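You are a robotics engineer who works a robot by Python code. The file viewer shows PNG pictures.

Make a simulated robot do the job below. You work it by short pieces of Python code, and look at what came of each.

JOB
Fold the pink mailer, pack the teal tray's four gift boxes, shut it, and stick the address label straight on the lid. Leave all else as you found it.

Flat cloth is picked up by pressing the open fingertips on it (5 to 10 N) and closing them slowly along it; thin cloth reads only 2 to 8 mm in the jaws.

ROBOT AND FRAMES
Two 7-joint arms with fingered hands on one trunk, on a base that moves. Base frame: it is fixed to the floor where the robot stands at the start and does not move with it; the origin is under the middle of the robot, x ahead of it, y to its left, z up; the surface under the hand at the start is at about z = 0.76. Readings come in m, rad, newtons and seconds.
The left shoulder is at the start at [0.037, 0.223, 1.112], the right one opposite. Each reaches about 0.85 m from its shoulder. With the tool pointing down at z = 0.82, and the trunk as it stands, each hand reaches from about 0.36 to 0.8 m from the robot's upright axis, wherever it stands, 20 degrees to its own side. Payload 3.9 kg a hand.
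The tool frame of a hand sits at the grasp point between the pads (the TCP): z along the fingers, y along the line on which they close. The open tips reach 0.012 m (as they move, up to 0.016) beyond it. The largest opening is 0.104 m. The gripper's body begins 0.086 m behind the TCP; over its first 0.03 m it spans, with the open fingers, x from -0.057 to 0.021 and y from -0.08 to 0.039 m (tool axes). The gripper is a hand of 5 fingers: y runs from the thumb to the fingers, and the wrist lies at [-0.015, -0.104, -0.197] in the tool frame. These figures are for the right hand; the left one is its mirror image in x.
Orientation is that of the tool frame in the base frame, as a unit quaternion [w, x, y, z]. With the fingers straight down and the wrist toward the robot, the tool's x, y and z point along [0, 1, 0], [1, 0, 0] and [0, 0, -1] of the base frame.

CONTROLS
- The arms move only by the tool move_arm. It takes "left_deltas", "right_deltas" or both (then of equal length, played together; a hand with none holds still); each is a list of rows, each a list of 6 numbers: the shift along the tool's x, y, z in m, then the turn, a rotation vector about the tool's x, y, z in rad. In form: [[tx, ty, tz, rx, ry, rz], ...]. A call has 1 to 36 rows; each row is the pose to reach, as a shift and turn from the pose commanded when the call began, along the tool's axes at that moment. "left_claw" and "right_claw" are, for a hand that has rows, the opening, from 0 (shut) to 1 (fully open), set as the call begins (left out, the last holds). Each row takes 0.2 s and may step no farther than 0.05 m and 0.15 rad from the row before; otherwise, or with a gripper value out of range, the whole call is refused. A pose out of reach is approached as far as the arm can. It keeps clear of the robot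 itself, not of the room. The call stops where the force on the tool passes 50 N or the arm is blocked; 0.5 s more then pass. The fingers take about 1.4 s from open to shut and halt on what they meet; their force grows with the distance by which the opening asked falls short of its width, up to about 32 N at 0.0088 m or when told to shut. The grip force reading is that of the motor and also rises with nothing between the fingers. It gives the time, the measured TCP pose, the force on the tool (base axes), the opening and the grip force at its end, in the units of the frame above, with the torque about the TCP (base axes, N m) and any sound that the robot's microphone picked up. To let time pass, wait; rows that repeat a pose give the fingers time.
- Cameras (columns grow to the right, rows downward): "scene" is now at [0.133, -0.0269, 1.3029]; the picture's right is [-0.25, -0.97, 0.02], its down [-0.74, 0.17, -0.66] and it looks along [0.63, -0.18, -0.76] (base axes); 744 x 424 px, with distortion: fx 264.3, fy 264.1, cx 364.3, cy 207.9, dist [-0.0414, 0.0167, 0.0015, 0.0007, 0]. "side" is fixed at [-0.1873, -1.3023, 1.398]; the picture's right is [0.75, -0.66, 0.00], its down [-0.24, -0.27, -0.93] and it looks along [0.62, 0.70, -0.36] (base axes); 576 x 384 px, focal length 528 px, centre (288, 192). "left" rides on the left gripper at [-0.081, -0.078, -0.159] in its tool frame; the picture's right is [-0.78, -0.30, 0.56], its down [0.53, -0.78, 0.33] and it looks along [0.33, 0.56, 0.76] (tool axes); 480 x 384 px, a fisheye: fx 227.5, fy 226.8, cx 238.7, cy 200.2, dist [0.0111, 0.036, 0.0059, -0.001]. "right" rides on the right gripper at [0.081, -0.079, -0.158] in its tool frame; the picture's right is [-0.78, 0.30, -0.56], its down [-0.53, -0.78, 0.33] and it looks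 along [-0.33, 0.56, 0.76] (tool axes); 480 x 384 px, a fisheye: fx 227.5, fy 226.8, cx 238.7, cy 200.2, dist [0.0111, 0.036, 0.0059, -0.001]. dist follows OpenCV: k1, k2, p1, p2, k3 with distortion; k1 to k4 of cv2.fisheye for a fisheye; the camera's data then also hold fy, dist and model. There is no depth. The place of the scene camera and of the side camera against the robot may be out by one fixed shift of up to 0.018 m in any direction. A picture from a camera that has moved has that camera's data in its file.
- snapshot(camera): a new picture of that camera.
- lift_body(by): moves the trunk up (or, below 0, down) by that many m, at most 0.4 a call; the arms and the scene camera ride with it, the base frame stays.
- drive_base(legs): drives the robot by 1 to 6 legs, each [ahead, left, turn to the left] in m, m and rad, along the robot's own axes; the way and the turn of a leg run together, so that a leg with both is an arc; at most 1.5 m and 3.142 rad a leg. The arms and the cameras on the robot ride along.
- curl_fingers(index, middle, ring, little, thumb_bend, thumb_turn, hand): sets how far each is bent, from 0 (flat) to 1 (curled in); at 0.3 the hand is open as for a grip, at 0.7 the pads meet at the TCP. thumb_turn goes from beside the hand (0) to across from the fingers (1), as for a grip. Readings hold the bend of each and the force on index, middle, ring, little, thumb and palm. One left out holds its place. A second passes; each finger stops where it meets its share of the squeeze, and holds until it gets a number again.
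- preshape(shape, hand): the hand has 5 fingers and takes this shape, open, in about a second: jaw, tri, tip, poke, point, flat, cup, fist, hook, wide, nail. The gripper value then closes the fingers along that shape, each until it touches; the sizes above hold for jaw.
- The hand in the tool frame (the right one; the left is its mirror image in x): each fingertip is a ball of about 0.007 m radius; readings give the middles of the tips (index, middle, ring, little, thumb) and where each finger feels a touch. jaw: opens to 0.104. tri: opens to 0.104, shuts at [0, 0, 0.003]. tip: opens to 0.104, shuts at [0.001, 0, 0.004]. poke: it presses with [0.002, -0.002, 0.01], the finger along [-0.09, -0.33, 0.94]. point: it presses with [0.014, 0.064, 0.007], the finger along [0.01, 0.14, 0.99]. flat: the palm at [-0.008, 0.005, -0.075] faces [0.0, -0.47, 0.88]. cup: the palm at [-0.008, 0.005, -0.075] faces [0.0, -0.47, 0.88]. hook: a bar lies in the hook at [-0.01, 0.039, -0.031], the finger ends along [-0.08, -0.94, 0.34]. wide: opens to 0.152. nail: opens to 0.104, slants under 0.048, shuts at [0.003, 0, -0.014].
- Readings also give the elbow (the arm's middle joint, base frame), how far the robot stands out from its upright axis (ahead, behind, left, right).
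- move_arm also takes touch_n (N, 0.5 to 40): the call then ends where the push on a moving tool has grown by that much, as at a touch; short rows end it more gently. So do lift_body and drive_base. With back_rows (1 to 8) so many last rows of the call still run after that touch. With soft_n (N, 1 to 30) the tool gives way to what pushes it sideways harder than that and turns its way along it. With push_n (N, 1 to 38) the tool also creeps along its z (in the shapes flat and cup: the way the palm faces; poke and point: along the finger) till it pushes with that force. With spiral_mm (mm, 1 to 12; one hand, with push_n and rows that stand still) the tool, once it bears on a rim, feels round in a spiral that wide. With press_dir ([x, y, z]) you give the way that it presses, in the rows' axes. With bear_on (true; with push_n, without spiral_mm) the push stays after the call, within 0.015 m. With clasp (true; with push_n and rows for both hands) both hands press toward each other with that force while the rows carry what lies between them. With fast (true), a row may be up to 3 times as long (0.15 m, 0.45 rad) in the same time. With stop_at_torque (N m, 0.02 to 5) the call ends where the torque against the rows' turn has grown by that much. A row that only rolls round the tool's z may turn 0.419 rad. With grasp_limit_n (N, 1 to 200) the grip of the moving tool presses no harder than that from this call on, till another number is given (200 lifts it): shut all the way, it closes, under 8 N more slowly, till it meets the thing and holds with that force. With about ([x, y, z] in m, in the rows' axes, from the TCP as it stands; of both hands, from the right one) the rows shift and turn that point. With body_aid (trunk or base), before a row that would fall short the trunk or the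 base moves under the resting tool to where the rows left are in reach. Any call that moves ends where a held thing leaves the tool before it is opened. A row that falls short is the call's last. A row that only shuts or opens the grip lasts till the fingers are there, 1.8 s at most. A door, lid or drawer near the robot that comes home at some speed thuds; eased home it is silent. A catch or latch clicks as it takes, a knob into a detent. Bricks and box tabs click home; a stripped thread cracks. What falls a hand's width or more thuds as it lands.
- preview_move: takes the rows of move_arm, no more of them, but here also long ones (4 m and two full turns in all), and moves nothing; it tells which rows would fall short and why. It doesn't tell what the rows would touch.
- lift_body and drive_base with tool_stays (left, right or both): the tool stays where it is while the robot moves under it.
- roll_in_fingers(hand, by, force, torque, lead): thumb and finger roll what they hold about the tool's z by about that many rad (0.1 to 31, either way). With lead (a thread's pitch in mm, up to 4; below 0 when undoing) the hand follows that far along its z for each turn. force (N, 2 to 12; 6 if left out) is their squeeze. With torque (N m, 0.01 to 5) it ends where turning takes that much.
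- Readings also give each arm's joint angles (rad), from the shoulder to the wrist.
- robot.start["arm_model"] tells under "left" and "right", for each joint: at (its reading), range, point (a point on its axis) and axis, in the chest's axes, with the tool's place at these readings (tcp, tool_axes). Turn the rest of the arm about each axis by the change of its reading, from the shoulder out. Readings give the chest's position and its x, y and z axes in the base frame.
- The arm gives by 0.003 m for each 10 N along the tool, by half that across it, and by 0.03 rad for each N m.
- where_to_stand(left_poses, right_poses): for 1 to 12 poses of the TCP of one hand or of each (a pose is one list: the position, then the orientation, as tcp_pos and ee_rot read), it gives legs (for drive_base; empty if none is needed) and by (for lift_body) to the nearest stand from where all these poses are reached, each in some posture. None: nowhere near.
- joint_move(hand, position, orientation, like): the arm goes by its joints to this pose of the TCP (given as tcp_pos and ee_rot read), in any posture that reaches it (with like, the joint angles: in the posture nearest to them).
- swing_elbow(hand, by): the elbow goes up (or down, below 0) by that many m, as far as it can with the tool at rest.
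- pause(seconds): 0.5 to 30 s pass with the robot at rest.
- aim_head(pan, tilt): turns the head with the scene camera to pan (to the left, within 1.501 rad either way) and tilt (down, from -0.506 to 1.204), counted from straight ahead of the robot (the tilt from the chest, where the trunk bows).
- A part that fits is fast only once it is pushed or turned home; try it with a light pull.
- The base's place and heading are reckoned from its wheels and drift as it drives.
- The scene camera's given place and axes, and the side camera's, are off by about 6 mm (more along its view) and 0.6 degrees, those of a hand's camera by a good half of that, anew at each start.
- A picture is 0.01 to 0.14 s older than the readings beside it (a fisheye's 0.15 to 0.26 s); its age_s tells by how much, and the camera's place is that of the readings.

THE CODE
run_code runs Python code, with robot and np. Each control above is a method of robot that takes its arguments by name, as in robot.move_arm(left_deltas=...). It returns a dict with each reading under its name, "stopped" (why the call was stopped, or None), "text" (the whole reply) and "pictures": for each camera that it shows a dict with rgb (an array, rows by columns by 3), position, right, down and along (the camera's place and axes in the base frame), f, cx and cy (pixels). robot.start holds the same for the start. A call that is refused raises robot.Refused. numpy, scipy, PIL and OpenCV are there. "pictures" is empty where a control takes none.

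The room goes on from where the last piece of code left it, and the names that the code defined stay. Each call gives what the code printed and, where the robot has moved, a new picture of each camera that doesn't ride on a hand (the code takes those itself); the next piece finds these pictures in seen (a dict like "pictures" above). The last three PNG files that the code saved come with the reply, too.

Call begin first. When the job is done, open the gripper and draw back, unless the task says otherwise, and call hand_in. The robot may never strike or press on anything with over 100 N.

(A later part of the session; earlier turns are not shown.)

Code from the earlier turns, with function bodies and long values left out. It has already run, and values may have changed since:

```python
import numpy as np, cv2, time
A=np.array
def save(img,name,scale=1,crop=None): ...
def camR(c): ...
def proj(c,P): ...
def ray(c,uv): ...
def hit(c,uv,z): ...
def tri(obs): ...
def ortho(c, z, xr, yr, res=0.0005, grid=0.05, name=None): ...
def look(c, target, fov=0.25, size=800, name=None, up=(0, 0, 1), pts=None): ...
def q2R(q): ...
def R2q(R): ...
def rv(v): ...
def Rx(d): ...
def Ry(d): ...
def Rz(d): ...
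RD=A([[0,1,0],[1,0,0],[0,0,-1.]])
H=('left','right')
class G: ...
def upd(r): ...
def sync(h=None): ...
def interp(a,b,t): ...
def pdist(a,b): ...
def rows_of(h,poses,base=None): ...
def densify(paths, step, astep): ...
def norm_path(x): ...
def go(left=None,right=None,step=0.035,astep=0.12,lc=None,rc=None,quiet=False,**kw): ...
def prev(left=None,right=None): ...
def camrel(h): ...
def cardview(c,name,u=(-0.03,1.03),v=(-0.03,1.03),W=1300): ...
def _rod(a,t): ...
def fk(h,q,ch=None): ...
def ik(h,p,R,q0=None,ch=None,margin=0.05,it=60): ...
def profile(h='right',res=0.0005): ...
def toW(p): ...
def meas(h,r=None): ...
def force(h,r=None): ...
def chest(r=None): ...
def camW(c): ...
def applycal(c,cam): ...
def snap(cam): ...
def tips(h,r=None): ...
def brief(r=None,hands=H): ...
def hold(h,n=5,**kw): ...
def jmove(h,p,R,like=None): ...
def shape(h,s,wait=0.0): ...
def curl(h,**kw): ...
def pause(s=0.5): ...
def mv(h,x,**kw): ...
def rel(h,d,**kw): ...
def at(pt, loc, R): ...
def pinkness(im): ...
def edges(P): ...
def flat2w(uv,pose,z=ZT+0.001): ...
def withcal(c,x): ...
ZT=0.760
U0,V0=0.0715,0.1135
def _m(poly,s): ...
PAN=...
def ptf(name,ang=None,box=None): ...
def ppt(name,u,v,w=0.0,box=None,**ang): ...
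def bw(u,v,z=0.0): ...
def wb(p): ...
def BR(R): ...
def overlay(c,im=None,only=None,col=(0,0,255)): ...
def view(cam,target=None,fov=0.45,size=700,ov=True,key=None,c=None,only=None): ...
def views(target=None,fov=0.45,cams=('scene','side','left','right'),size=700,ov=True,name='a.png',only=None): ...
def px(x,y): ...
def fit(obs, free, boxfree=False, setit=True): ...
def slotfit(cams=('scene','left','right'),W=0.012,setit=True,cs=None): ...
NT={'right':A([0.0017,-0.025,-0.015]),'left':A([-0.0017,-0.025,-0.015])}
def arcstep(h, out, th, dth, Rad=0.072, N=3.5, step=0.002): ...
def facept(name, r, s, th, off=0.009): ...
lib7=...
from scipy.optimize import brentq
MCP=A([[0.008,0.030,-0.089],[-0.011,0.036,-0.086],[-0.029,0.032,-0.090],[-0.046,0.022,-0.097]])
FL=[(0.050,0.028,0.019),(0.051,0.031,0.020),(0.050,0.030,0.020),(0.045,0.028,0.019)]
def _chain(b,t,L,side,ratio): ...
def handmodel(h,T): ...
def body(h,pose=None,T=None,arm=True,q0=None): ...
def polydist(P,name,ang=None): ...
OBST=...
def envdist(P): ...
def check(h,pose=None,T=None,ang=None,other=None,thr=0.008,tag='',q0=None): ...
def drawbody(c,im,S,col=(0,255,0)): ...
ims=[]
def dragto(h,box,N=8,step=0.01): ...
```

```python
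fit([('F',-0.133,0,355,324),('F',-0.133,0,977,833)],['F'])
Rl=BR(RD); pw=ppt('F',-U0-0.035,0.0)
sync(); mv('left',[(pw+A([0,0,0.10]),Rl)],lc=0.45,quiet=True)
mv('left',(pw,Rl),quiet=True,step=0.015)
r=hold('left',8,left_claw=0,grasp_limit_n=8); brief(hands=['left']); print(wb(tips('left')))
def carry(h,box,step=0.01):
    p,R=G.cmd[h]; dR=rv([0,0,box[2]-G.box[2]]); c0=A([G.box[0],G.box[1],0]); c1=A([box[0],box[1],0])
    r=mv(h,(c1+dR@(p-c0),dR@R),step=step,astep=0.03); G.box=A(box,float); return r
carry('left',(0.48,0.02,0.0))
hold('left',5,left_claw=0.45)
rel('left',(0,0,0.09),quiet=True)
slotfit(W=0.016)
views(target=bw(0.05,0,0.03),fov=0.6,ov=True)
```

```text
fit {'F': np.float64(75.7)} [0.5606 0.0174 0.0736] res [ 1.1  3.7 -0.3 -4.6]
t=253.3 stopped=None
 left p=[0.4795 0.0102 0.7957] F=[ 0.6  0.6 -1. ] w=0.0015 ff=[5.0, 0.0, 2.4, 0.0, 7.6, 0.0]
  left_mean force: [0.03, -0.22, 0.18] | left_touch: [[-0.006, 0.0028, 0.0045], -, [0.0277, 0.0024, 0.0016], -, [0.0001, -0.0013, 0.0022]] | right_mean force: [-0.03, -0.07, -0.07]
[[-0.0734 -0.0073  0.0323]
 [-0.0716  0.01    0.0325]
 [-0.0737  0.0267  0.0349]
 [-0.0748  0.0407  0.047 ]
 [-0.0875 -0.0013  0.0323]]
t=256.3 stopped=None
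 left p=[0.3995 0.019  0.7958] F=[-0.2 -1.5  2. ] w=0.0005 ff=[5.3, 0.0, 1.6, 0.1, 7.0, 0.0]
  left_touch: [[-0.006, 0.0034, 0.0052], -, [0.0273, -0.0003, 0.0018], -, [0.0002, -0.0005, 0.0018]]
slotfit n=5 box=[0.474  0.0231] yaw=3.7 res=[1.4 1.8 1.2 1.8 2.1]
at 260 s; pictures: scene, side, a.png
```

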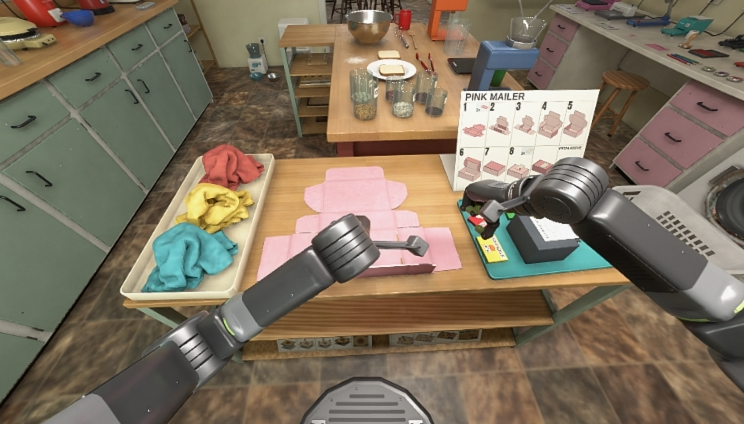

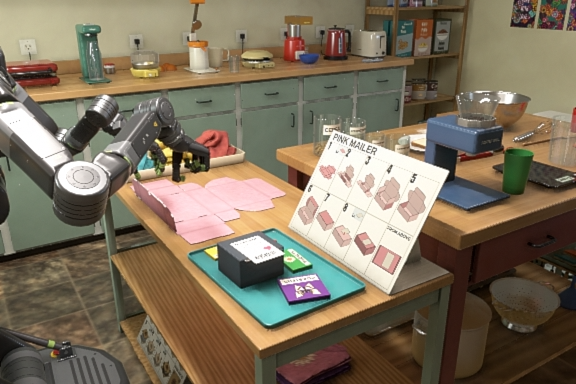

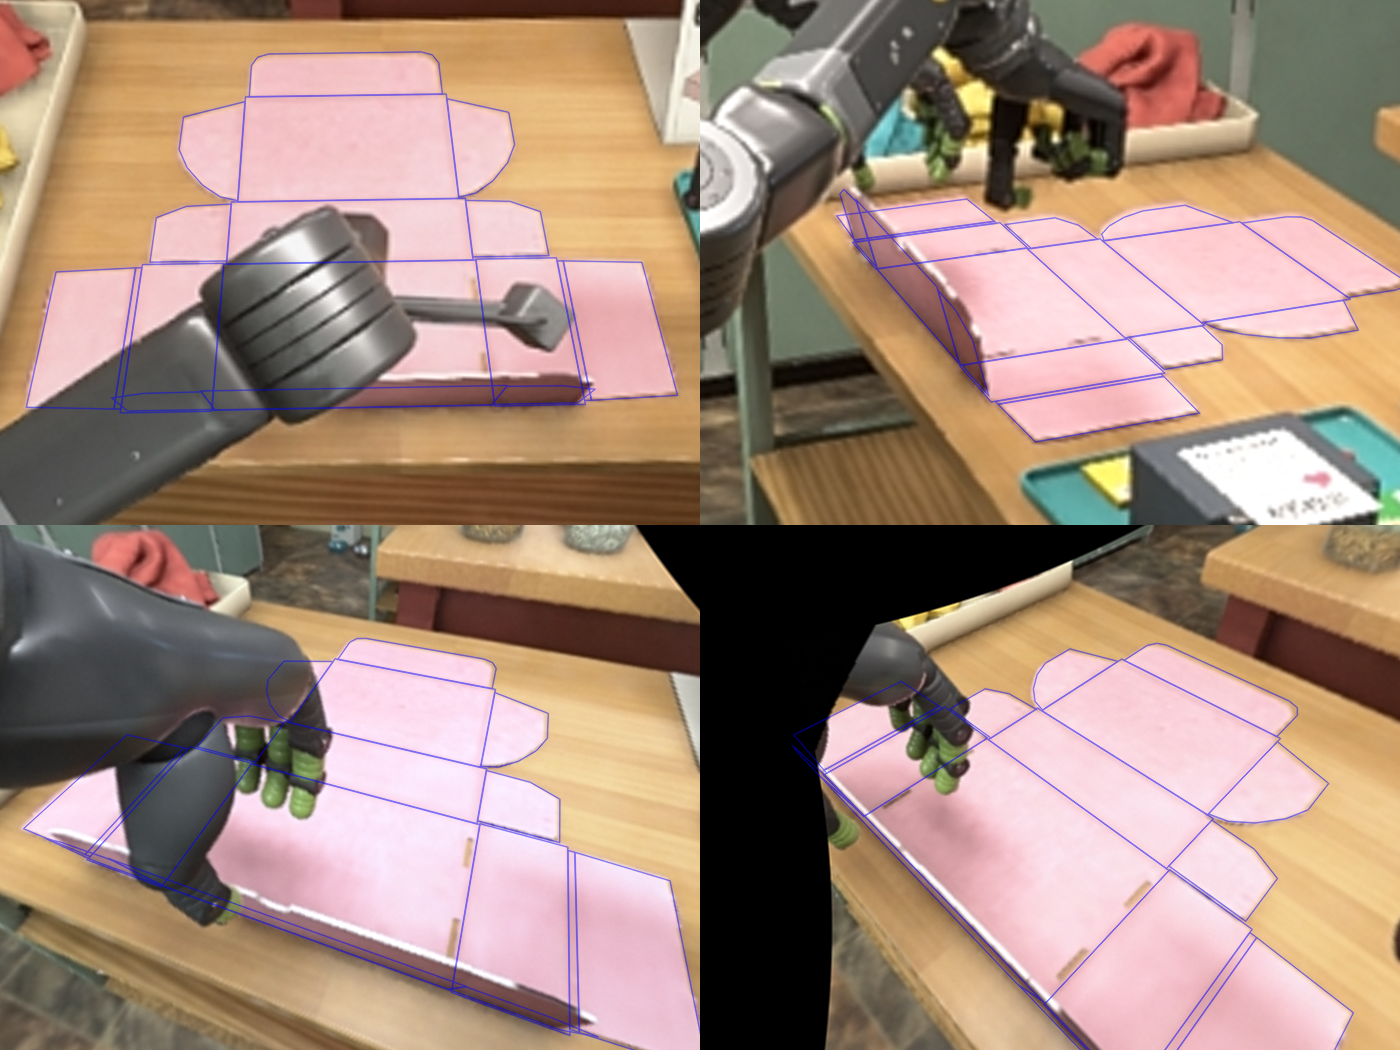

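```python
G.ang['F']=82
TJ={'right':lambda w: A([[0.006,w/2+0.007,0.004],[-0.011,w/2+0.007,0.004],[-0.027,w/2+0.008,0],[-0.043,w/2+0.008,-0.013],[0,-w/2-0.007,0.003]])}
TJ['left']=lambda w: TJ['right'](w)*A([-1,1,1])
TN={'right':A([[0.0053,-0.0091,-0.0549],[-0.0083,-0.003,-0.0467],[-0.0254,-0.0071,-0.0549],[-0.0373,-0.0079,-0.0617],[0.0017,-0.0253,-0.0152]])}; TN['left']=TN['right']*A([-1,1,1])
PL=(bw(0.205,0.03,0.0135),BR(Rz(-55)@RD)); bl=body('left',PL,TJ['left'](0.07))
check('left',PL,TJ['left'](0.07))
for yaw in (60,70,80):
    Rr=BR(Rz(yaw)@RD)
    check('right',at(bw(0.232,-0.175,0.008),NT['right'],Rr),TN['right'],other=bl,tag=yaw)
    check('right',at(bw(0.232,-0.14,0.058),NT['right'],Rr),TN['right'],other=bl,tag=yaw,ang={'dR':55})
```

```text
left ik 27mm 0.01 [ 1.2 -0.1 -0.9  0.1  1.4 -0.8 -1.1]  table[index3 2,middle3 2,thumb3 2,ring3 6] lid[index3 -0,middle3 -0,thumb3 0,ring3 4]
60 right ik 104mm 0.04 [ 1.1  0.1 -0.9  0.4  1.4 -1.  -1.2]  table[thumb3 -0] dR[thumb3 2] other[index1-middle1 94]
60 right ik 84mm 0.03 [ 1.1  0.1 -0.9  0.4  1.4 -1.  -1.1]  dR[thumb3 -3] other[index1-middle1 66]
70 right ik 112mm 0.04 [ 1.1  0.1 -0.9  0.4  1.4 -1.1 -1.4]  table[thumb3 -0] dR[thumb3 2] other[middle1-middle1 90]
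70 right ik 94mm 0.04 [ 1.2  0.1 -0.9  0.4  1.4 -1.1 -1.3]  dR[thumb3 -3] other[middle1-middle1 58]
80 right ik 116mm 0.05 [ 1.2 -0.  -0.9  0.1  1.5 -1.1 -1.7]  table[thumb3 -0] dR[thumb3 2] other[middle1-middle1 84]
80 right ik 100mm 0.05 [ 1.3 -0.  -0.9  0.1  1.5 -1.2 -1.6]  dR[thumb3 -3] other[middle1-middle1 52]
at 260 s; pictures: none, as the robot has not moved
```

```python
go(left=(A([0.52,0.16,0.93]),Rz(-35)@RD),right=(A([0.52,-0.16,0.93]),Rz(35)@RD),quiet=True)
r=upd(robot.lift_body(by=-0.11,tool_stays='both')); brief(); print(chest())
r=upd(robot.drive_base(legs=[[0.05,0,0]],tool_stays='both')); sync(); brief(); print(chest(),r['robot x, y, heading'])
slotfit()
PL=(bw(0.205,0.03,0.0135),BR(Rz(-55)@RD)); bl=body('left',PL,TJ['left'](0.07))
check('left',PL,TJ['left'](0.07))
for yaw in (60,70,80):
    Rr=BR(Rz(yaw)@RD)
    check('right',at(bw(0.222,-0.175,0.008),NT['right'],Rr),TN['right'],other=bl,tag=yaw)
```

```text
t=264.8 stopped=None
 left p=[0.518  0.1584 0.9296] F=[-0.1 -0.3  0.6] w=0.0470 ff=[0.1, 0.1, 0.0, 0.1, 0.1, 0.1]
 right p=[ 0.5189 -0.1604  0.9323] F=[-0.  -1.2  0.4] w=0.0327 ff=[0.0, 0.0, 0.0, 0.1, 0.0, 0.0]
(array([0.0076, 0.0025, 1.0911]), array([[ 0.9923, -0.0029,  0.1238],
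       [ 0.0029,  1.    ,  0.0003],
       [-0.1238,  0.0001,  0.9923]]))
t=266.3 stopped=None
 left p=[0.5187 0.1555 0.9284] F=[-0.7 -0.1 -0.7] w=0.0470 ff=[0.0, 0.0, 0.0, 0.0, 0.0, 0.0]
 right p=[ 0.5178 -0.1609  0.9314] F=[-0.7 -0.1  0. ] w=0.0327 ff=[0.0, 0.1, 0.1, 0.0, 0.0, 0.1]
(array([0.057 , 0.0011, 1.0905]), array([[ 0.9922, -0.0006,  0.1248],
       [ 0.0006,  1.    , -0.    ],
       [-0.1248,  0.0001,  0.9922]])) [0.137, 0.1396, -0.216]
slotfit n=12 box=[0.4738 0.0226] yaw=3.9 res=[2.1 1.4 3.4 3.3 3.2 2.  2.9 1.6 2.2 3.  2.2 2.5]
 left ik 0mm 0.00 [ 1.1  0.3 -0.9  1.2  1.1 -1.1 -0.3]  table[index3 2,middle3 2,thumb3 2,ring3 6] lid[index3 -0,middle3 -0,thumb3 0,ring3 4]
60 right ik 0mm 0.00 [ 1.3  0.2 -0.9  0.7  1.4 -1.2 -0.9]  table[thumb3 -0] dR[thumb3 2] other[index1-middle1 94]
70 right ik 0mm 0.00 [ 1.3  0.2 -0.8  0.5  1.4 -1.2 -1.2]  table[thumb3 -0] dR[thumb3 2] other[middle1-middle1 89]
80 right ik 3mm 0.00 [ 1.4  0.1 -0.8  0.2  1.5 -1.3 -1.5]  table[thumb3 -0] dR[thumb3 2] other[middle1-middle1 84]
at 266 s; pictures: scene, side
```

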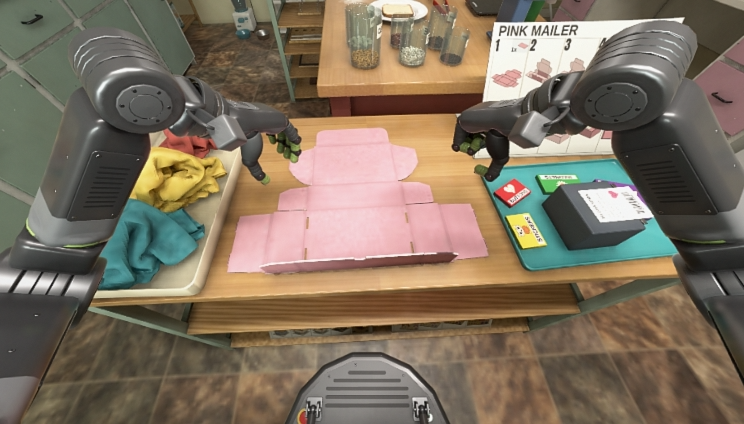

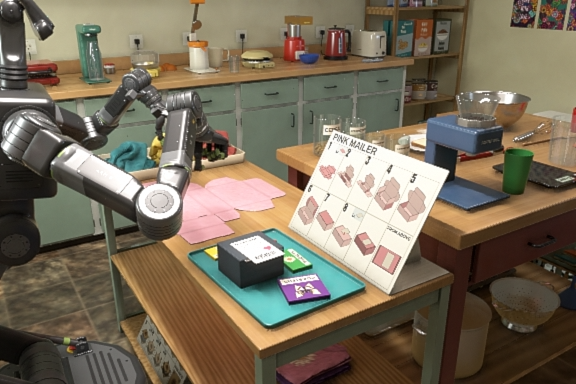

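```python
for k in ('scene','left','right'): slotfit(cams=(k,),setit=False)
mv('left',[(PL[0]+A([0,0,0.07]),PL[1])],lc=0.68,quiet=True)
mv('left',[(PL[0]+A([0,0,0.004]),PL[1])],quiet=True)
r=hold('left',8,push_n=15,bear_on=True); sync('left'); brief(hands=['left'])
def edgept(name,s,L,extra=0.0,z=0.0):
    par,hp,d,poly=PAN[name]
    u,v=(hp[0]+d[0]*(L+extra),s) if d[0] else (s,hp[1]+d[1]*(L+extra))
    return bw(u,v,z)
def nailin(h,name,s,L,R,N=5.5):
    d=PAN[name][2]; out=BR(np.eye(3))@A([d[0],d[1],0.])
    mv(h,[at(edgept(name,s,L,0.013,0.06),NT[h],R),at(edgept(name,s,L,0.013,0.012),NT[h],R)],quiet=True)
    hold(h,6,push_n=2.5); sync(h)
    for i in range(8):
        r=rel(h,-out*0.003,step=0.001,push_n=3,quiet=True); t=r[h+'_touch'][4]; print(wb(tips(h)[4]),np.round(force(h),1),r[h+'_finger forces'][4],t)
        if t is not None and t[1]>-0.0235 and r[h+'_finger forces'][4]>N: return True
    return False
Rr=BR(Rz(65)@RD)
ok=nailin('right','dR',0.228,0.062,Rr); print(ok)
views(target=bw(0.228,-0.16,0.0),fov=0.2,ov=True,cams=('left','right'))
```

```text
slotfit n=4 box=[0.4751 0.0232] yaw=3.8 res=[2.2 2.6 2.1 2.7]
slotfit n=4 box=[0.4742 0.0232] yaw=3.9 res=[2.6 2.4 2.1 2.4]
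slotfit n=4 box=[0.4721 0.0215] yaw=4.0 res=[1.2 1.3 1.4 1.2]
t=271.9 stopped=None
 left p=[0.6781 0.0664 0.7739] F=[-2.6  1.1 15. ] w=0.0722 ff=[0.0, 6.5, 0.0, 0.0, 8.3, 0.1]
  left_mean force: [-1.35, 1.19, 11.99] | left_still pressing with: 15 | left_touch: [-, [0.007, 0.0412, 0.0119], -, -, [-0.0034, -0.0493, 0.0114]] | right_mean force: [0.08, 0.02, -0.07]
[ 0.2272 -0.1797  0.0074] [-0.2 -1.2  4.5] 4.0 [0.0006, -0.0257, -0.0078]
[ 0.2273 -0.1762  0.0073] [ 0.4 -0.6  3. ] 3.0 [0.0014, -0.0256, -0.0081]
[ 0.2279 -0.1744  0.0067] [ 1.  -0.7  2.4] 3.0 [0.001, -0.0255, -0.0086]
[ 0.2269 -0.1727  0.0064] [ 0.1 -4.3  3. ] 5.7 [0.004, -0.0232, -0.0085]
True
at 280 s; pictures: scene, side, a.png
```

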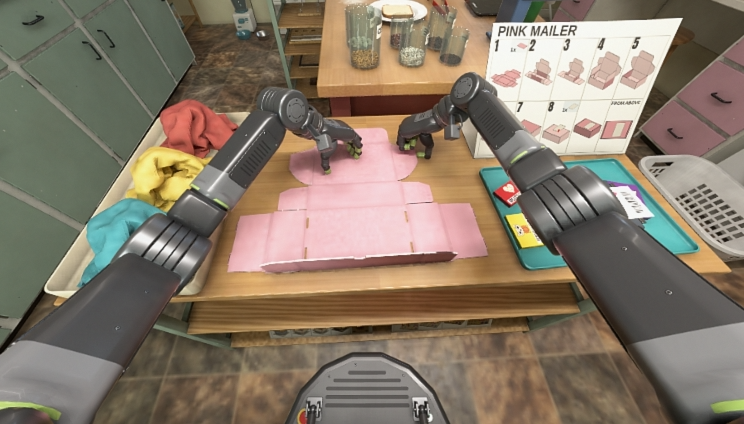

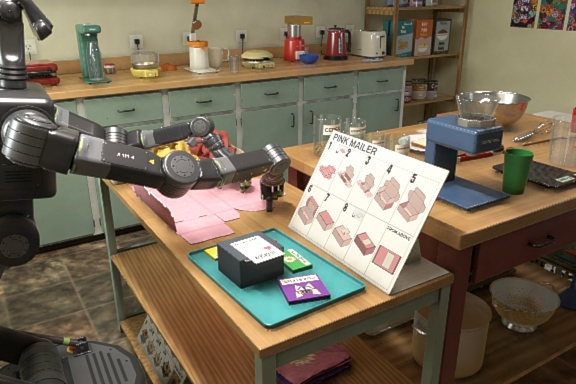

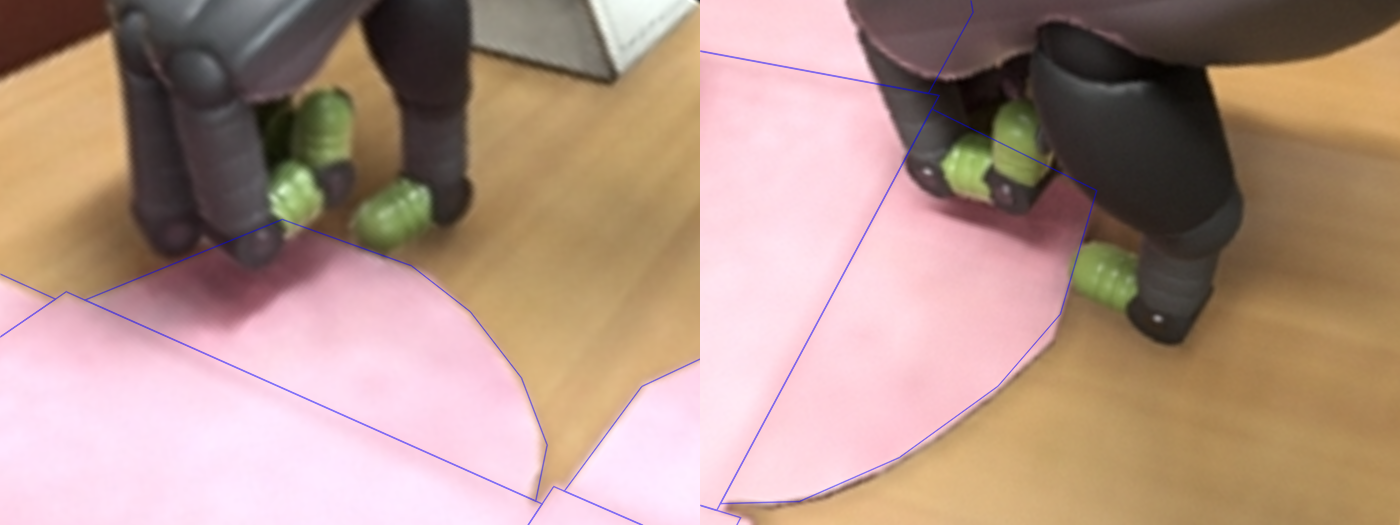

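```python
def hingeco(name,P):
    par,hp,d,poly=PAN[name]; R,t=ptf(par); q=(A(P)-t)@R-A([hp[0],hp[1],0]); a=q[0]*d[0]+q[1]*d[1]; return a,q[2]
def nailarc(h,name,to,N=4.0,dth=12):
    d=PAN[name][2]; out=BR(np.eye(3))@A([d[0],d[1],0.])
    r=rel(h,(0,0,0.012),step=0.0012,push_n=N,press_dir=[float(v) for v in G.cmd[h][1].T@-out],quiet=True)
    for i in range(10):
        a,z=hingeco(name,tips(h)[4]); th=np.degrees(np.arctan2(z-0.005,a-0.002)); Rad=np.hypot(a,z)
        print(round(th),round(Rad,4),np.round(force(h),1),G.r[h+'_finger forces'],G.r[h+'_touch'][4] if h+'_touch' in G.r else None)
        if G.r[h+'_finger forces'][4]<1: return False
        if th>to-3: return True
        arcstep(h,out,th,min(dth,to-th+1),Rad=Rad,N=N-0.5)
out=BR(np.eye(3))@A([0,-1,0.])
r=rel('right',-out*0.002,step=0.001,push_n=3); print(wb(tips('right')[4]))
print(nailarc('right','dR',55))
G.ang['dR']=55
views(target=bw(0.228,-0.13,0.02),fov=0.25,ov=True,cams=('left','right'))
```

```text
t=280.2 stopped=None
 right p=[ 0.7226 -0.1101  0.752 ] F=[ 0.2 -6.2  4.5] w=0.0337 ff=[0.0, 0.0, 0.0, 0.1, 7.8, 0.1]
  left_still pressing with: 15 | left_touch: [-, [0.0079, 0.0408, 0.0116], -, -, [-0.0041, -0.0505, 0.0111]] | right_touch: [-, -, -, -, [0.0039, -0.0225, -0.0068]]
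[ 0.2268 -0.1723  0.0066]
8 0.0691 [ 0.5 -3.8 -1.2] [0.0, 0.1, 0.1, 0.1, 3.0, 0.0] [0.0063, -0.0225, -0.0073]
26 0.0647 [-0.7 -0.1  0.2] [0.0, 0.1, 0.0, 0.1, 0.0, 0.0] None
False
at 285 s; pictures: scene, side, a.png
```

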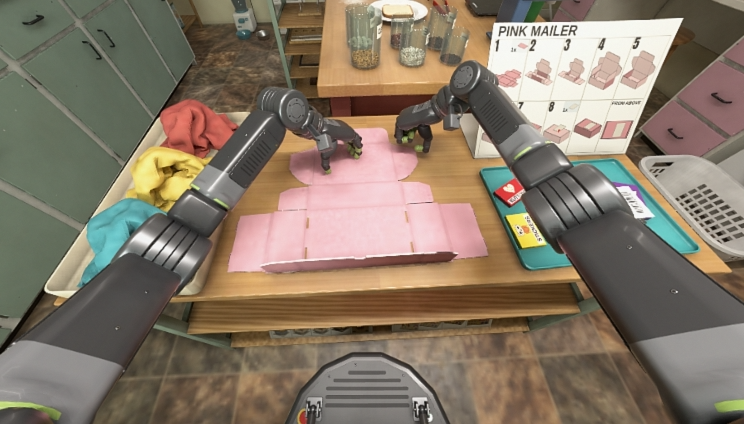

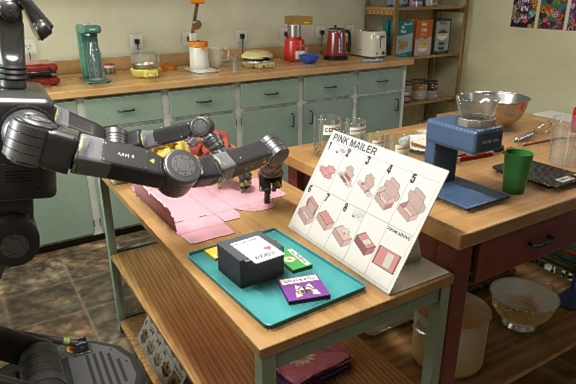

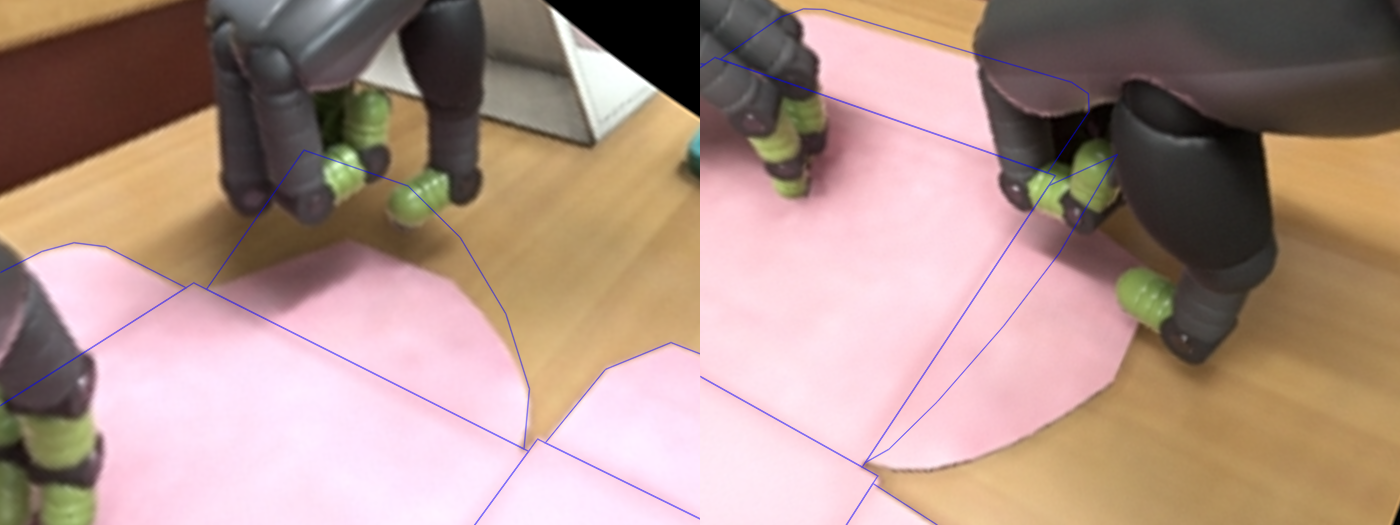

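```python
G.ang['dR']=0
rel('right',out*0.03,quiet=True)
r=hold('left',5,push_n=22,bear_on=True); sync('left')
slotfit()
Rr=BR(Rz(76)@RD)
ok=nailin('right','dR',0.226,0.062,Rr,N=8); print(ok)
print(nailarc('right','dR',55,N=7.5,dth=10))
G.ang['dR']=55
views(target=bw(0.228,-0.13,0.02),fov=0.25,ov=True,cams=('left','right'))
```

```text
slotfit n=5 box=[0.4752 0.0229] yaw=3.8 res=[2.7 1.6 2.6 2.8 1.9]
!! right off by 0.0110 m 0.003 rad
Traceback (most recent call last):
  File "code39", line 7, in <module>
    ok=nailin('right','dR',0.226,0.062,Rr,N=8); print(ok)
  File "code37", line 15, in nailin
    r=rel(h,-out*0.003,step=0.001,push_n=3,quiet=True); t=r[h+'_touch'][4]; print(wb(tips(h)[4]),np.round(force(h),1),r[h+'_finger forces'][4],t)
                                                          ~^^^^^^^^^^^^
KeyError: 'right_touch'
at 291 s; pictures: scene, side
```

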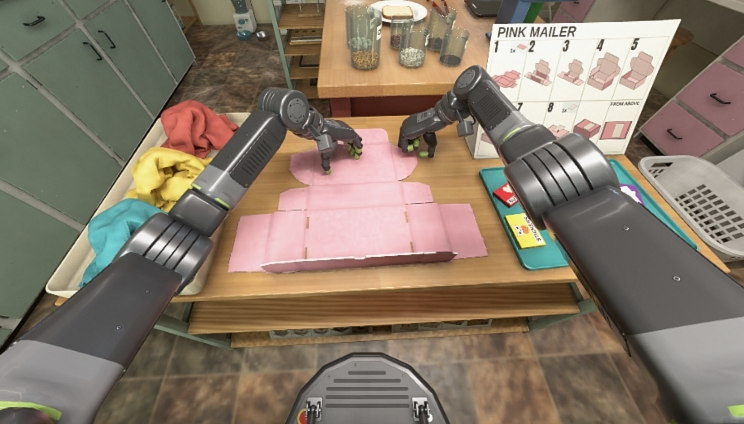

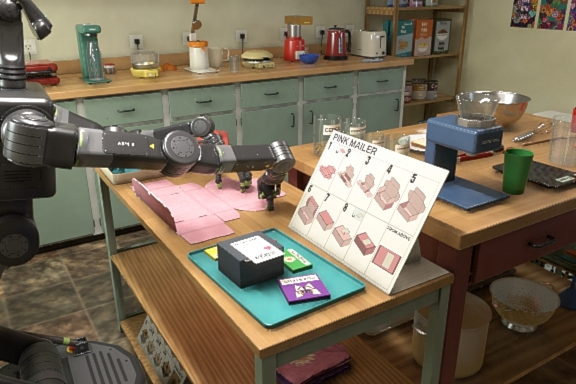

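```python
brief(); print(G.r['right_joint angles'])
sync(); go(left=(G.cmd['left'][0]+A([-0.0,0,0.04]),G.cmd['left'][1]),right=(G.cmd['right'][0]+A([-0.02,0,0.05]),G.cmd['right'][1]),quiet=True)
r=upd(robot.drive_base(legs=[[0.03,0,0]],tool_stays='both')); brief()
r=upd(robot.lift_body(by=-0.025,tool_stays='both')); sync(); brief(); print(chest(),r['robot x, y, heading'])
slotfit()
Rr=BR(Rz(82)@RD)
check('right',at(bw(0.226,-0.180,0.008),NT['right'],Rr),TN['right'])
```

```text
t=290.7 stopped=None
 left p=[0.6793 0.0657 0.7732] F=[-2.   1.4 21.7] w=0.0673 ff=[2.3, 6.9, 0.0, 0.0, 12.7, 0.1]
 right p=[ 0.716  -0.1154  0.7585] F=[-0.7 -0.9  0.2] w=0.0331 ff=[0.1, 0.0, 0.0, 0.0, 0.0, 0.0]
  left_still pressing with: 22 | left_touch: [[-0.0102, 0.0444, 0.0104], [0.0089, 0.04, 0.0109], -, -, [-0.0042, -0.0503, 0.0096]]
[1.407, 0.061, -0.67, 0.202, 1.304, -1.323, -1.45]
!! left off by 0.0126 m 0.007 rad
t=293.9 stopped=None
 left p=[0.6788 0.0667 0.8   ] F=[-0.4  0.   0.7] w=0.0687 ff=[0.0, 0.1, 0.1, 0.1, 0.0, 0.0]
 right p=[ 0.6982 -0.1154  0.8072] F=[ 0.3  0.3 -1. ] w=0.0331 ff=[0.0, 0.1, 0.0, 0.0, 0.1, 0.1]
t=295.1 stopped=None
 left p=[0.6787 0.0663 0.8004] F=[ 0.3 -0.3  0. ] w=0.0687 ff=[0.1, 0.0, 0.0, 0.0, 0.0, 0.1]
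 right p=[ 0.6982 -0.1158  0.8076] F=[0.6 0.5 0. ] w=0.0331 ff=[0.1, 0.0, 0.1, 0.1, 0.0, 0.0]
(array([0.0965, 0.0022, 1.067 ]), array([[ 0.9881, -0.001 ,  0.1539],
       [ 0.001 ,  1.    ,  0.    ],
       [-0.1539,  0.0001,  0.9881]])) [0.1713, 0.135, -0.212]
slotfit n=8 box=[0.4747 0.0225] yaw=3.8 res=[2.8 0.8 2.2 1.7 1.8 1.  2.7 1.5]
 right ik 0mm 0.00 [ 1.3  0.3 -0.8  0.8  1.5 -1.4 -1.2]  table[thumb3 -0] dR[thumb3 6]
at 295 s; pictures: scene, side
```

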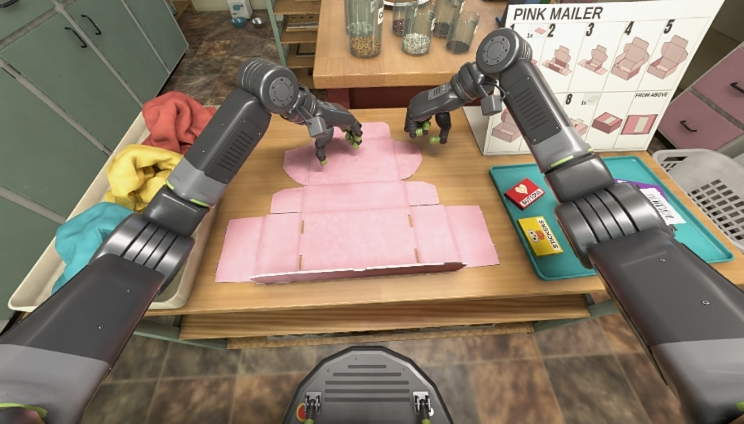

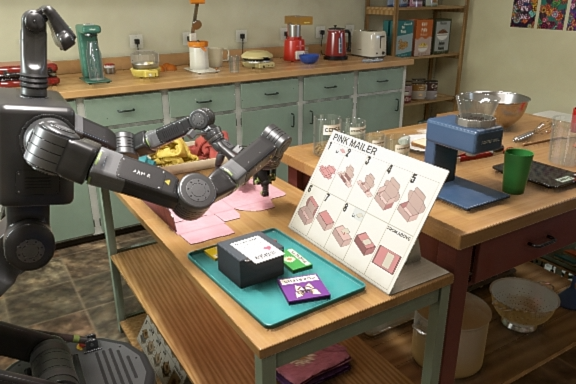

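```python
def touch(h,i): 
    t=G.r.get(h+'_touch'); return None if t is None else t[i]
def goto(h,pose,tol=0.002,**kw):
    # free-air move with one correction
    kw.setdefault('quiet',True); r=mv(h,pose,**kw); tgt=pose[-1] if isinstance(pose,list) else pose
    if not r['stopped']:
        d,a=pdist(tgt,meas(h))
        if d>tol or a>0.02:
            sync(h); r=mv(h,tgt,quiet=True); d,a=pdist(tgt,meas(h))
            if d>0.004: print('goto still off',d,a)
    return r
def nailin(h,name,s,L,R,N=5.5):
    d=PAN[name][2]; out=BR(np.eye(3))@A([d[0],d[1],0.])
    goto(h,at(edgept(name,s,L,0.013,0.045),NT[h],R)); mv(h,at(edgept(name,s,L,0.013,0.012),NT[h],R),quiet=True)
    hold(h,6,push_n=2.5); sync(h)
    for i in range(9):
        r=rel(h,-out*0.003,step=0.001,push_n=3,quiet=True); t=touch(h,4); print(wb(tips(h)[4]),np.round(force(h),1),r[h+'_finger forces'][4],t)
        if t is None: return False
        if t[1]>-0.024 and r[h+'_finger forces'][4]>N: return True
    return False
def press(h,pose,N):
    goto(h,(pose[0]+A([0,0,0.02]),pose[1])); mv(h,(pose[0]+A([0,0,0.003]),pose[1]),quiet=True)
    r=hold(h,8,push_n=N,bear_on=True); sync(h); brief(hands=[h])
press('left',(bw(0.21,0.03,0.0135),BR(Rz(-65)@RD)),20)
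ok=nailin('right','dR',0.228,0.062,Rr,N=8); print(ok)
if ok: print(nailarc('right','dR',55,N=7.5,dth=10))
G.ang['dR']=55
views(target=bw(0.228,-0.13,0.02),fov=0.25,ov=True,cams=('left','right'))
```

```text
t=298.5 stopped=None
 left p=[0.6841 0.0642 0.7748] F=[-3.3  1.6 19.8] w=0.0716 ff=[1.4, 10.5, 0.1, 0.0, 8.4, 0.0]
  left_mean force: [-1.57, 0.64, 16.98] | left_still pressing with: 20 | left_touch: [[-0.0114, 0.0471, 0.0116], [0.0077, 0.0406, 0.0121], -, -, [-0.0034, -0.0493, 0.0109]] | right_mean force: [0.03, 0.1, -0.01]
[ 0.2297 -0.1779  0.0082] [-0.4 -1.1  4.1] 3.7 [0.0016, -0.0262, -0.008]
[ 0.2286 -0.1741  0.0066] [-0.6 -0.4  2.6] 2.3 [0.0021, -0.0257, -0.0068]
[ 0.2293 -0.1709  0.0077] [ 0.5 -1.1  4.1] 3.7 [0.0011, -0.0261, -0.0076]
[ 0.2276 -0.1711  0.0079] [-0.6 -3.8  2.8] 6.2 [0.0019, -0.0229, -0.009]
[ 0.2285 -0.1688  0.006 ] [ 0.7 -7.2  5. ] 9.1 [0.0025, -0.0222, -0.0093]
True
8 0.0656 [ 1.4 -5.9  0.9] [0.0, 0.1, 0.0, 0.0, 6.4, 0.0] [0.0057, -0.0234, -0.0058]
19 0.0662 [ 1.2 -6.7 -0.4] [0.0, 0.0, 0.0, 0.0, 6.8, 0.0] [0.006, -0.0239, -0.0059]
29 0.068 [ 2.2 -7.2  2.1] [0.0, 0.0, 0.0, 0.1, 7.0, 0.0] [0.0041, -0.023, -0.0059]
42 0.0687 [ 0.  -6.7  2.8] [0.0, 0.0, 0.0, 0.0, 7.1, 0.0] [0.0012, -0.0218, -0.0062]
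56 0.0713 [ 0.7 -4.7  3.4] [0.0, 0.1, 0.1, 0.0, 5.8, 0.0] [-0.0021, -0.0207, -0.0076]
True
at 317 s; pictures: scene, side, a.png
```

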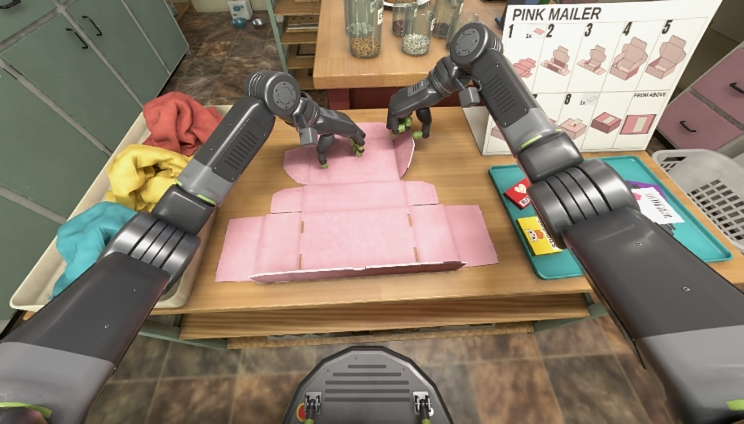

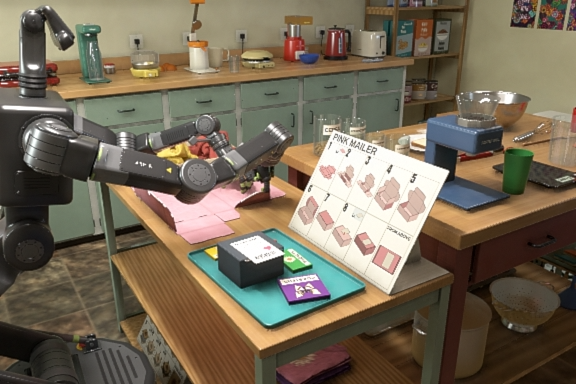

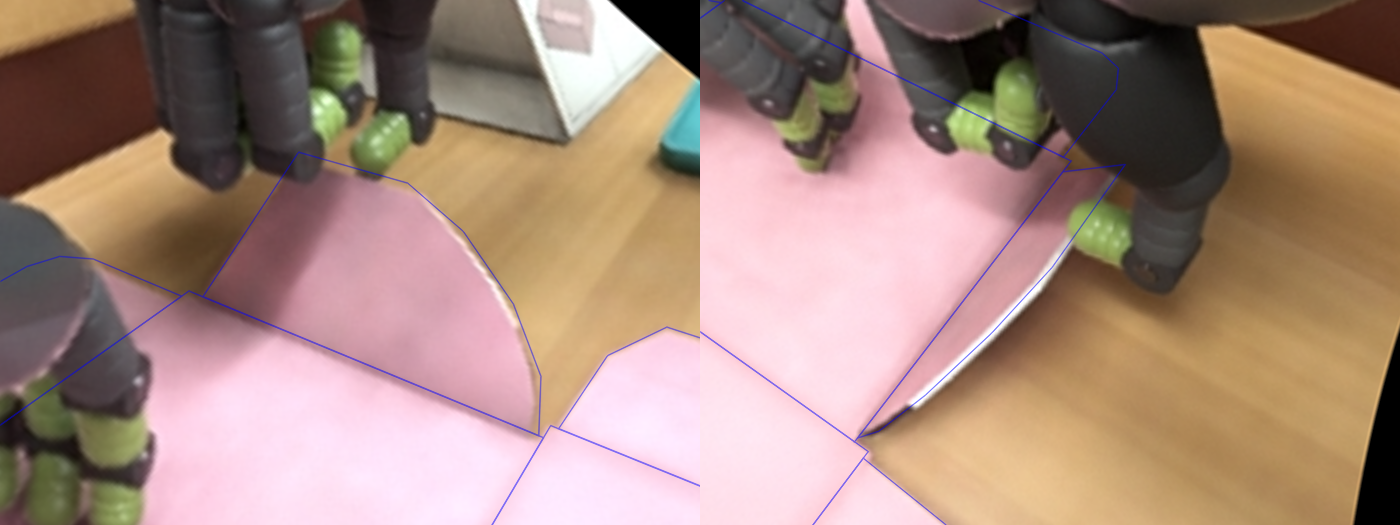

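```python
rel('right',out*0.025+A([0,0,0.004]),step=0.004,quiet=True)
sync(); go(left=(G.cmd['left'][0]+A([-0.02,0,0.07]),G.cmd['left'][1]),right=(G.cmd['right'][0]+A([-0.02,-0.01,0.04]),G.cmd['right'][1]),quiet=True)
go(left=(A([0.58,0.10,0.92]),Rz(-45)@RD),right=(A([0.60,-0.16,0.90]),Rz(65)@RD),quiet=True)
r=upd(robot.drive_base(legs=[[-0.06,0,0]],tool_stays='both')); sync()
shape('right','flat'); curl('right',index=0,middle=0,ring=0,little=0,thumb_bend=0.1,thumb_turn=0.0); pause(1.5); print(G.r['right_fingertips'])
slotfit(); G.ang['dR']=25
views(target=bw(0.1,-0.05,0.02),fov=0.5,ov=True)
```

```text
!! left off by 0.0145 m 0.009 rad
[[0.0116, 0.0961, -0.0248], [-0.011, 0.1055, -0.0199], [-0.0319, 0.0965, -0.0238], [-0.0548, 0.075, -0.0354], [0.108, -0.0409, -0.0873]]
slotfit n=9 box=[0.474  0.0237] yaw=4.0 res=[1.6 2.3 2.4 1.7 2.8 2.1 1.2 0.7 1.9]
at 327 s; pictures: scene, side, a.png
```

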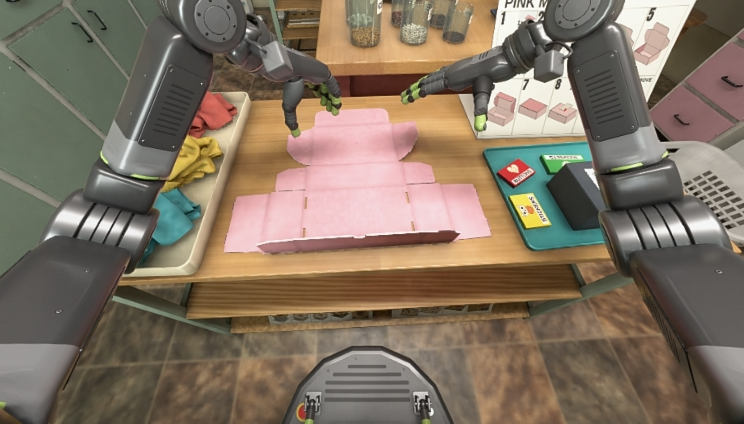

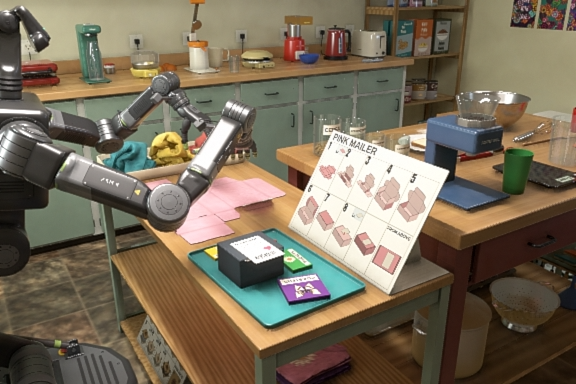

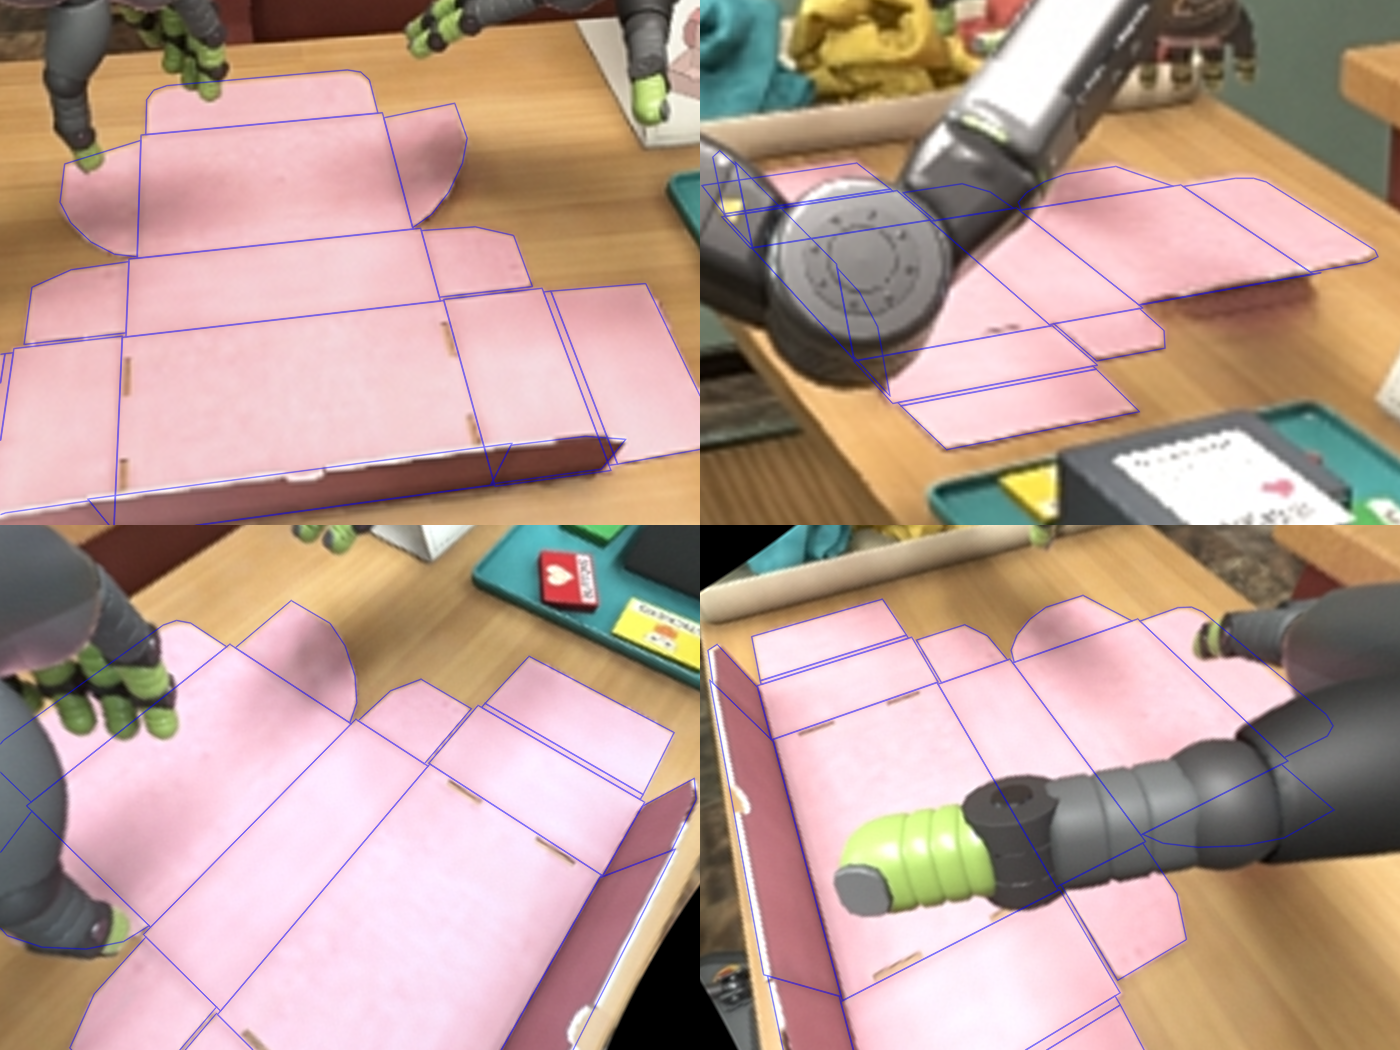

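```python
TF=A(G.r['right_fingertips']); IDX=TF[0]; MID=TF[1]
TLh=TJ['left'](0.085); TLh[4]=[-0.074,-0.069,-0.03]
for yaw in (0,-15,-30):
  for tilt in (0,10):
    R=BR(Rz(yaw)@Ry(-tilt)@RD); P=at(bw(-0.030,-0.07,0.0105),TLh[1],R)
    check('left',P,TLh,ang={'B':131,'lid':5},thr=0.03,tag=(yaw,tilt))
```

```text
(0, 0) left ik 2mm 0.01 [ 1.3  0.1 -1.5  2.   0.5 -2.   1.8]  table[index3 3,middle3 3,ring3 7,middle2 19] base[index3 1,middle3 1,ring3 5,middle2 17] F[palm 22] lid[forearm 3,ring1 4,middle1 4,little1 6] tuck[forearm -32,wrist -2,palm 16] dL[forearm 1,upper 7] oR[index3 20,index2 30] dR[index1 13,palm 14,middle1 28]
(0, 10) left ik 0mm 0.00 [ 0.5 -0.1 -1.1  2.1 -0.5 -1.9  0.9]  table[index3 3,middle3 3,ring3 7,thumb3 15] base[index3 1,middle3 1,ring3 5,little3 18] F[palm 12,little1 18,index1 18,ring1 23] lid[middle1 18,ring1 19,index1 21,middle2 21] eFR[palm 23,index1 27] oR[index3 20] dR[index1 25,palm 29]
(-15, 0) left ik 0mm 0.00 [ 1.1  0.2 -1.4  2.1  0.4 -1.9  1.4]  table[index3 3,middle3 3,ring3 7,middle2 19] cloth[forearm 16,upper 16] base[index3 1,middle3 1,ring3 5,middle2 17] F[palm 23,index1 28,index3 29] lid[little1 -1,ring1 1,middle1 4,palm 6] tuck[forearm -11,wrist -6,palm 12] dL[forearm 21] oR[index3 20,index2 30] dR[index1 19,palm 22]
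(-15, 10) left ik 0mm 0.00 [ 0.7  0.1 -1.2  2.2 -0.2 -1.8  1. ]  table[index3 3,middle3 3,ring3 7,little3 20] base[index3 1,middle3 1,ring3 5,little3 18] F[palm 13,index1 15,middle1 24,little1 26] lid[ring1 15,little1 15,middle1 17,ring2 19] tuck[wrist 30] eFR[index1 29] oR[index3 20]
(-30, 0) left ik 0mm 0.00 [ 1.1  0.3 -1.3  2.2  0.5 -1.7  1.1]  table[index3 3,middle3 3,ring3 7,middle2 19] cloth[forearm -11,upper -11] base[index3 1,middle3 1,ring3 5,middle2 17] F[palm 23,index1 25,index3 25,index2 30] B[little2 28,little3 28,ring2 29,ring1 29] lid[little1 -9,ring1 -4,palm -1,middle1 3] tuck[wrist -19,forearm -16,palm 4,cam 26] oR[index3 22] dR[index1 25,middle1 30,middle2 30]
(-30, 10) left ik 0mm 0.00 [ 0.7  0.3 -1.2  2.3  0.1 -1.6  0.9]  table[index3 3,middle3 3,ring3 7,little3 20] base[index3 1,middle3 1,ring3 5,little3 18] F[palm 13,index1 13,index2 23,index3 25] lid[little1 6,ring1 9,little2 13,palm 14] tuck[wrist 16,forearm 26,palm 27] oR[index3 22]
at 327 s; pictures: none, as the robot has not moved
```

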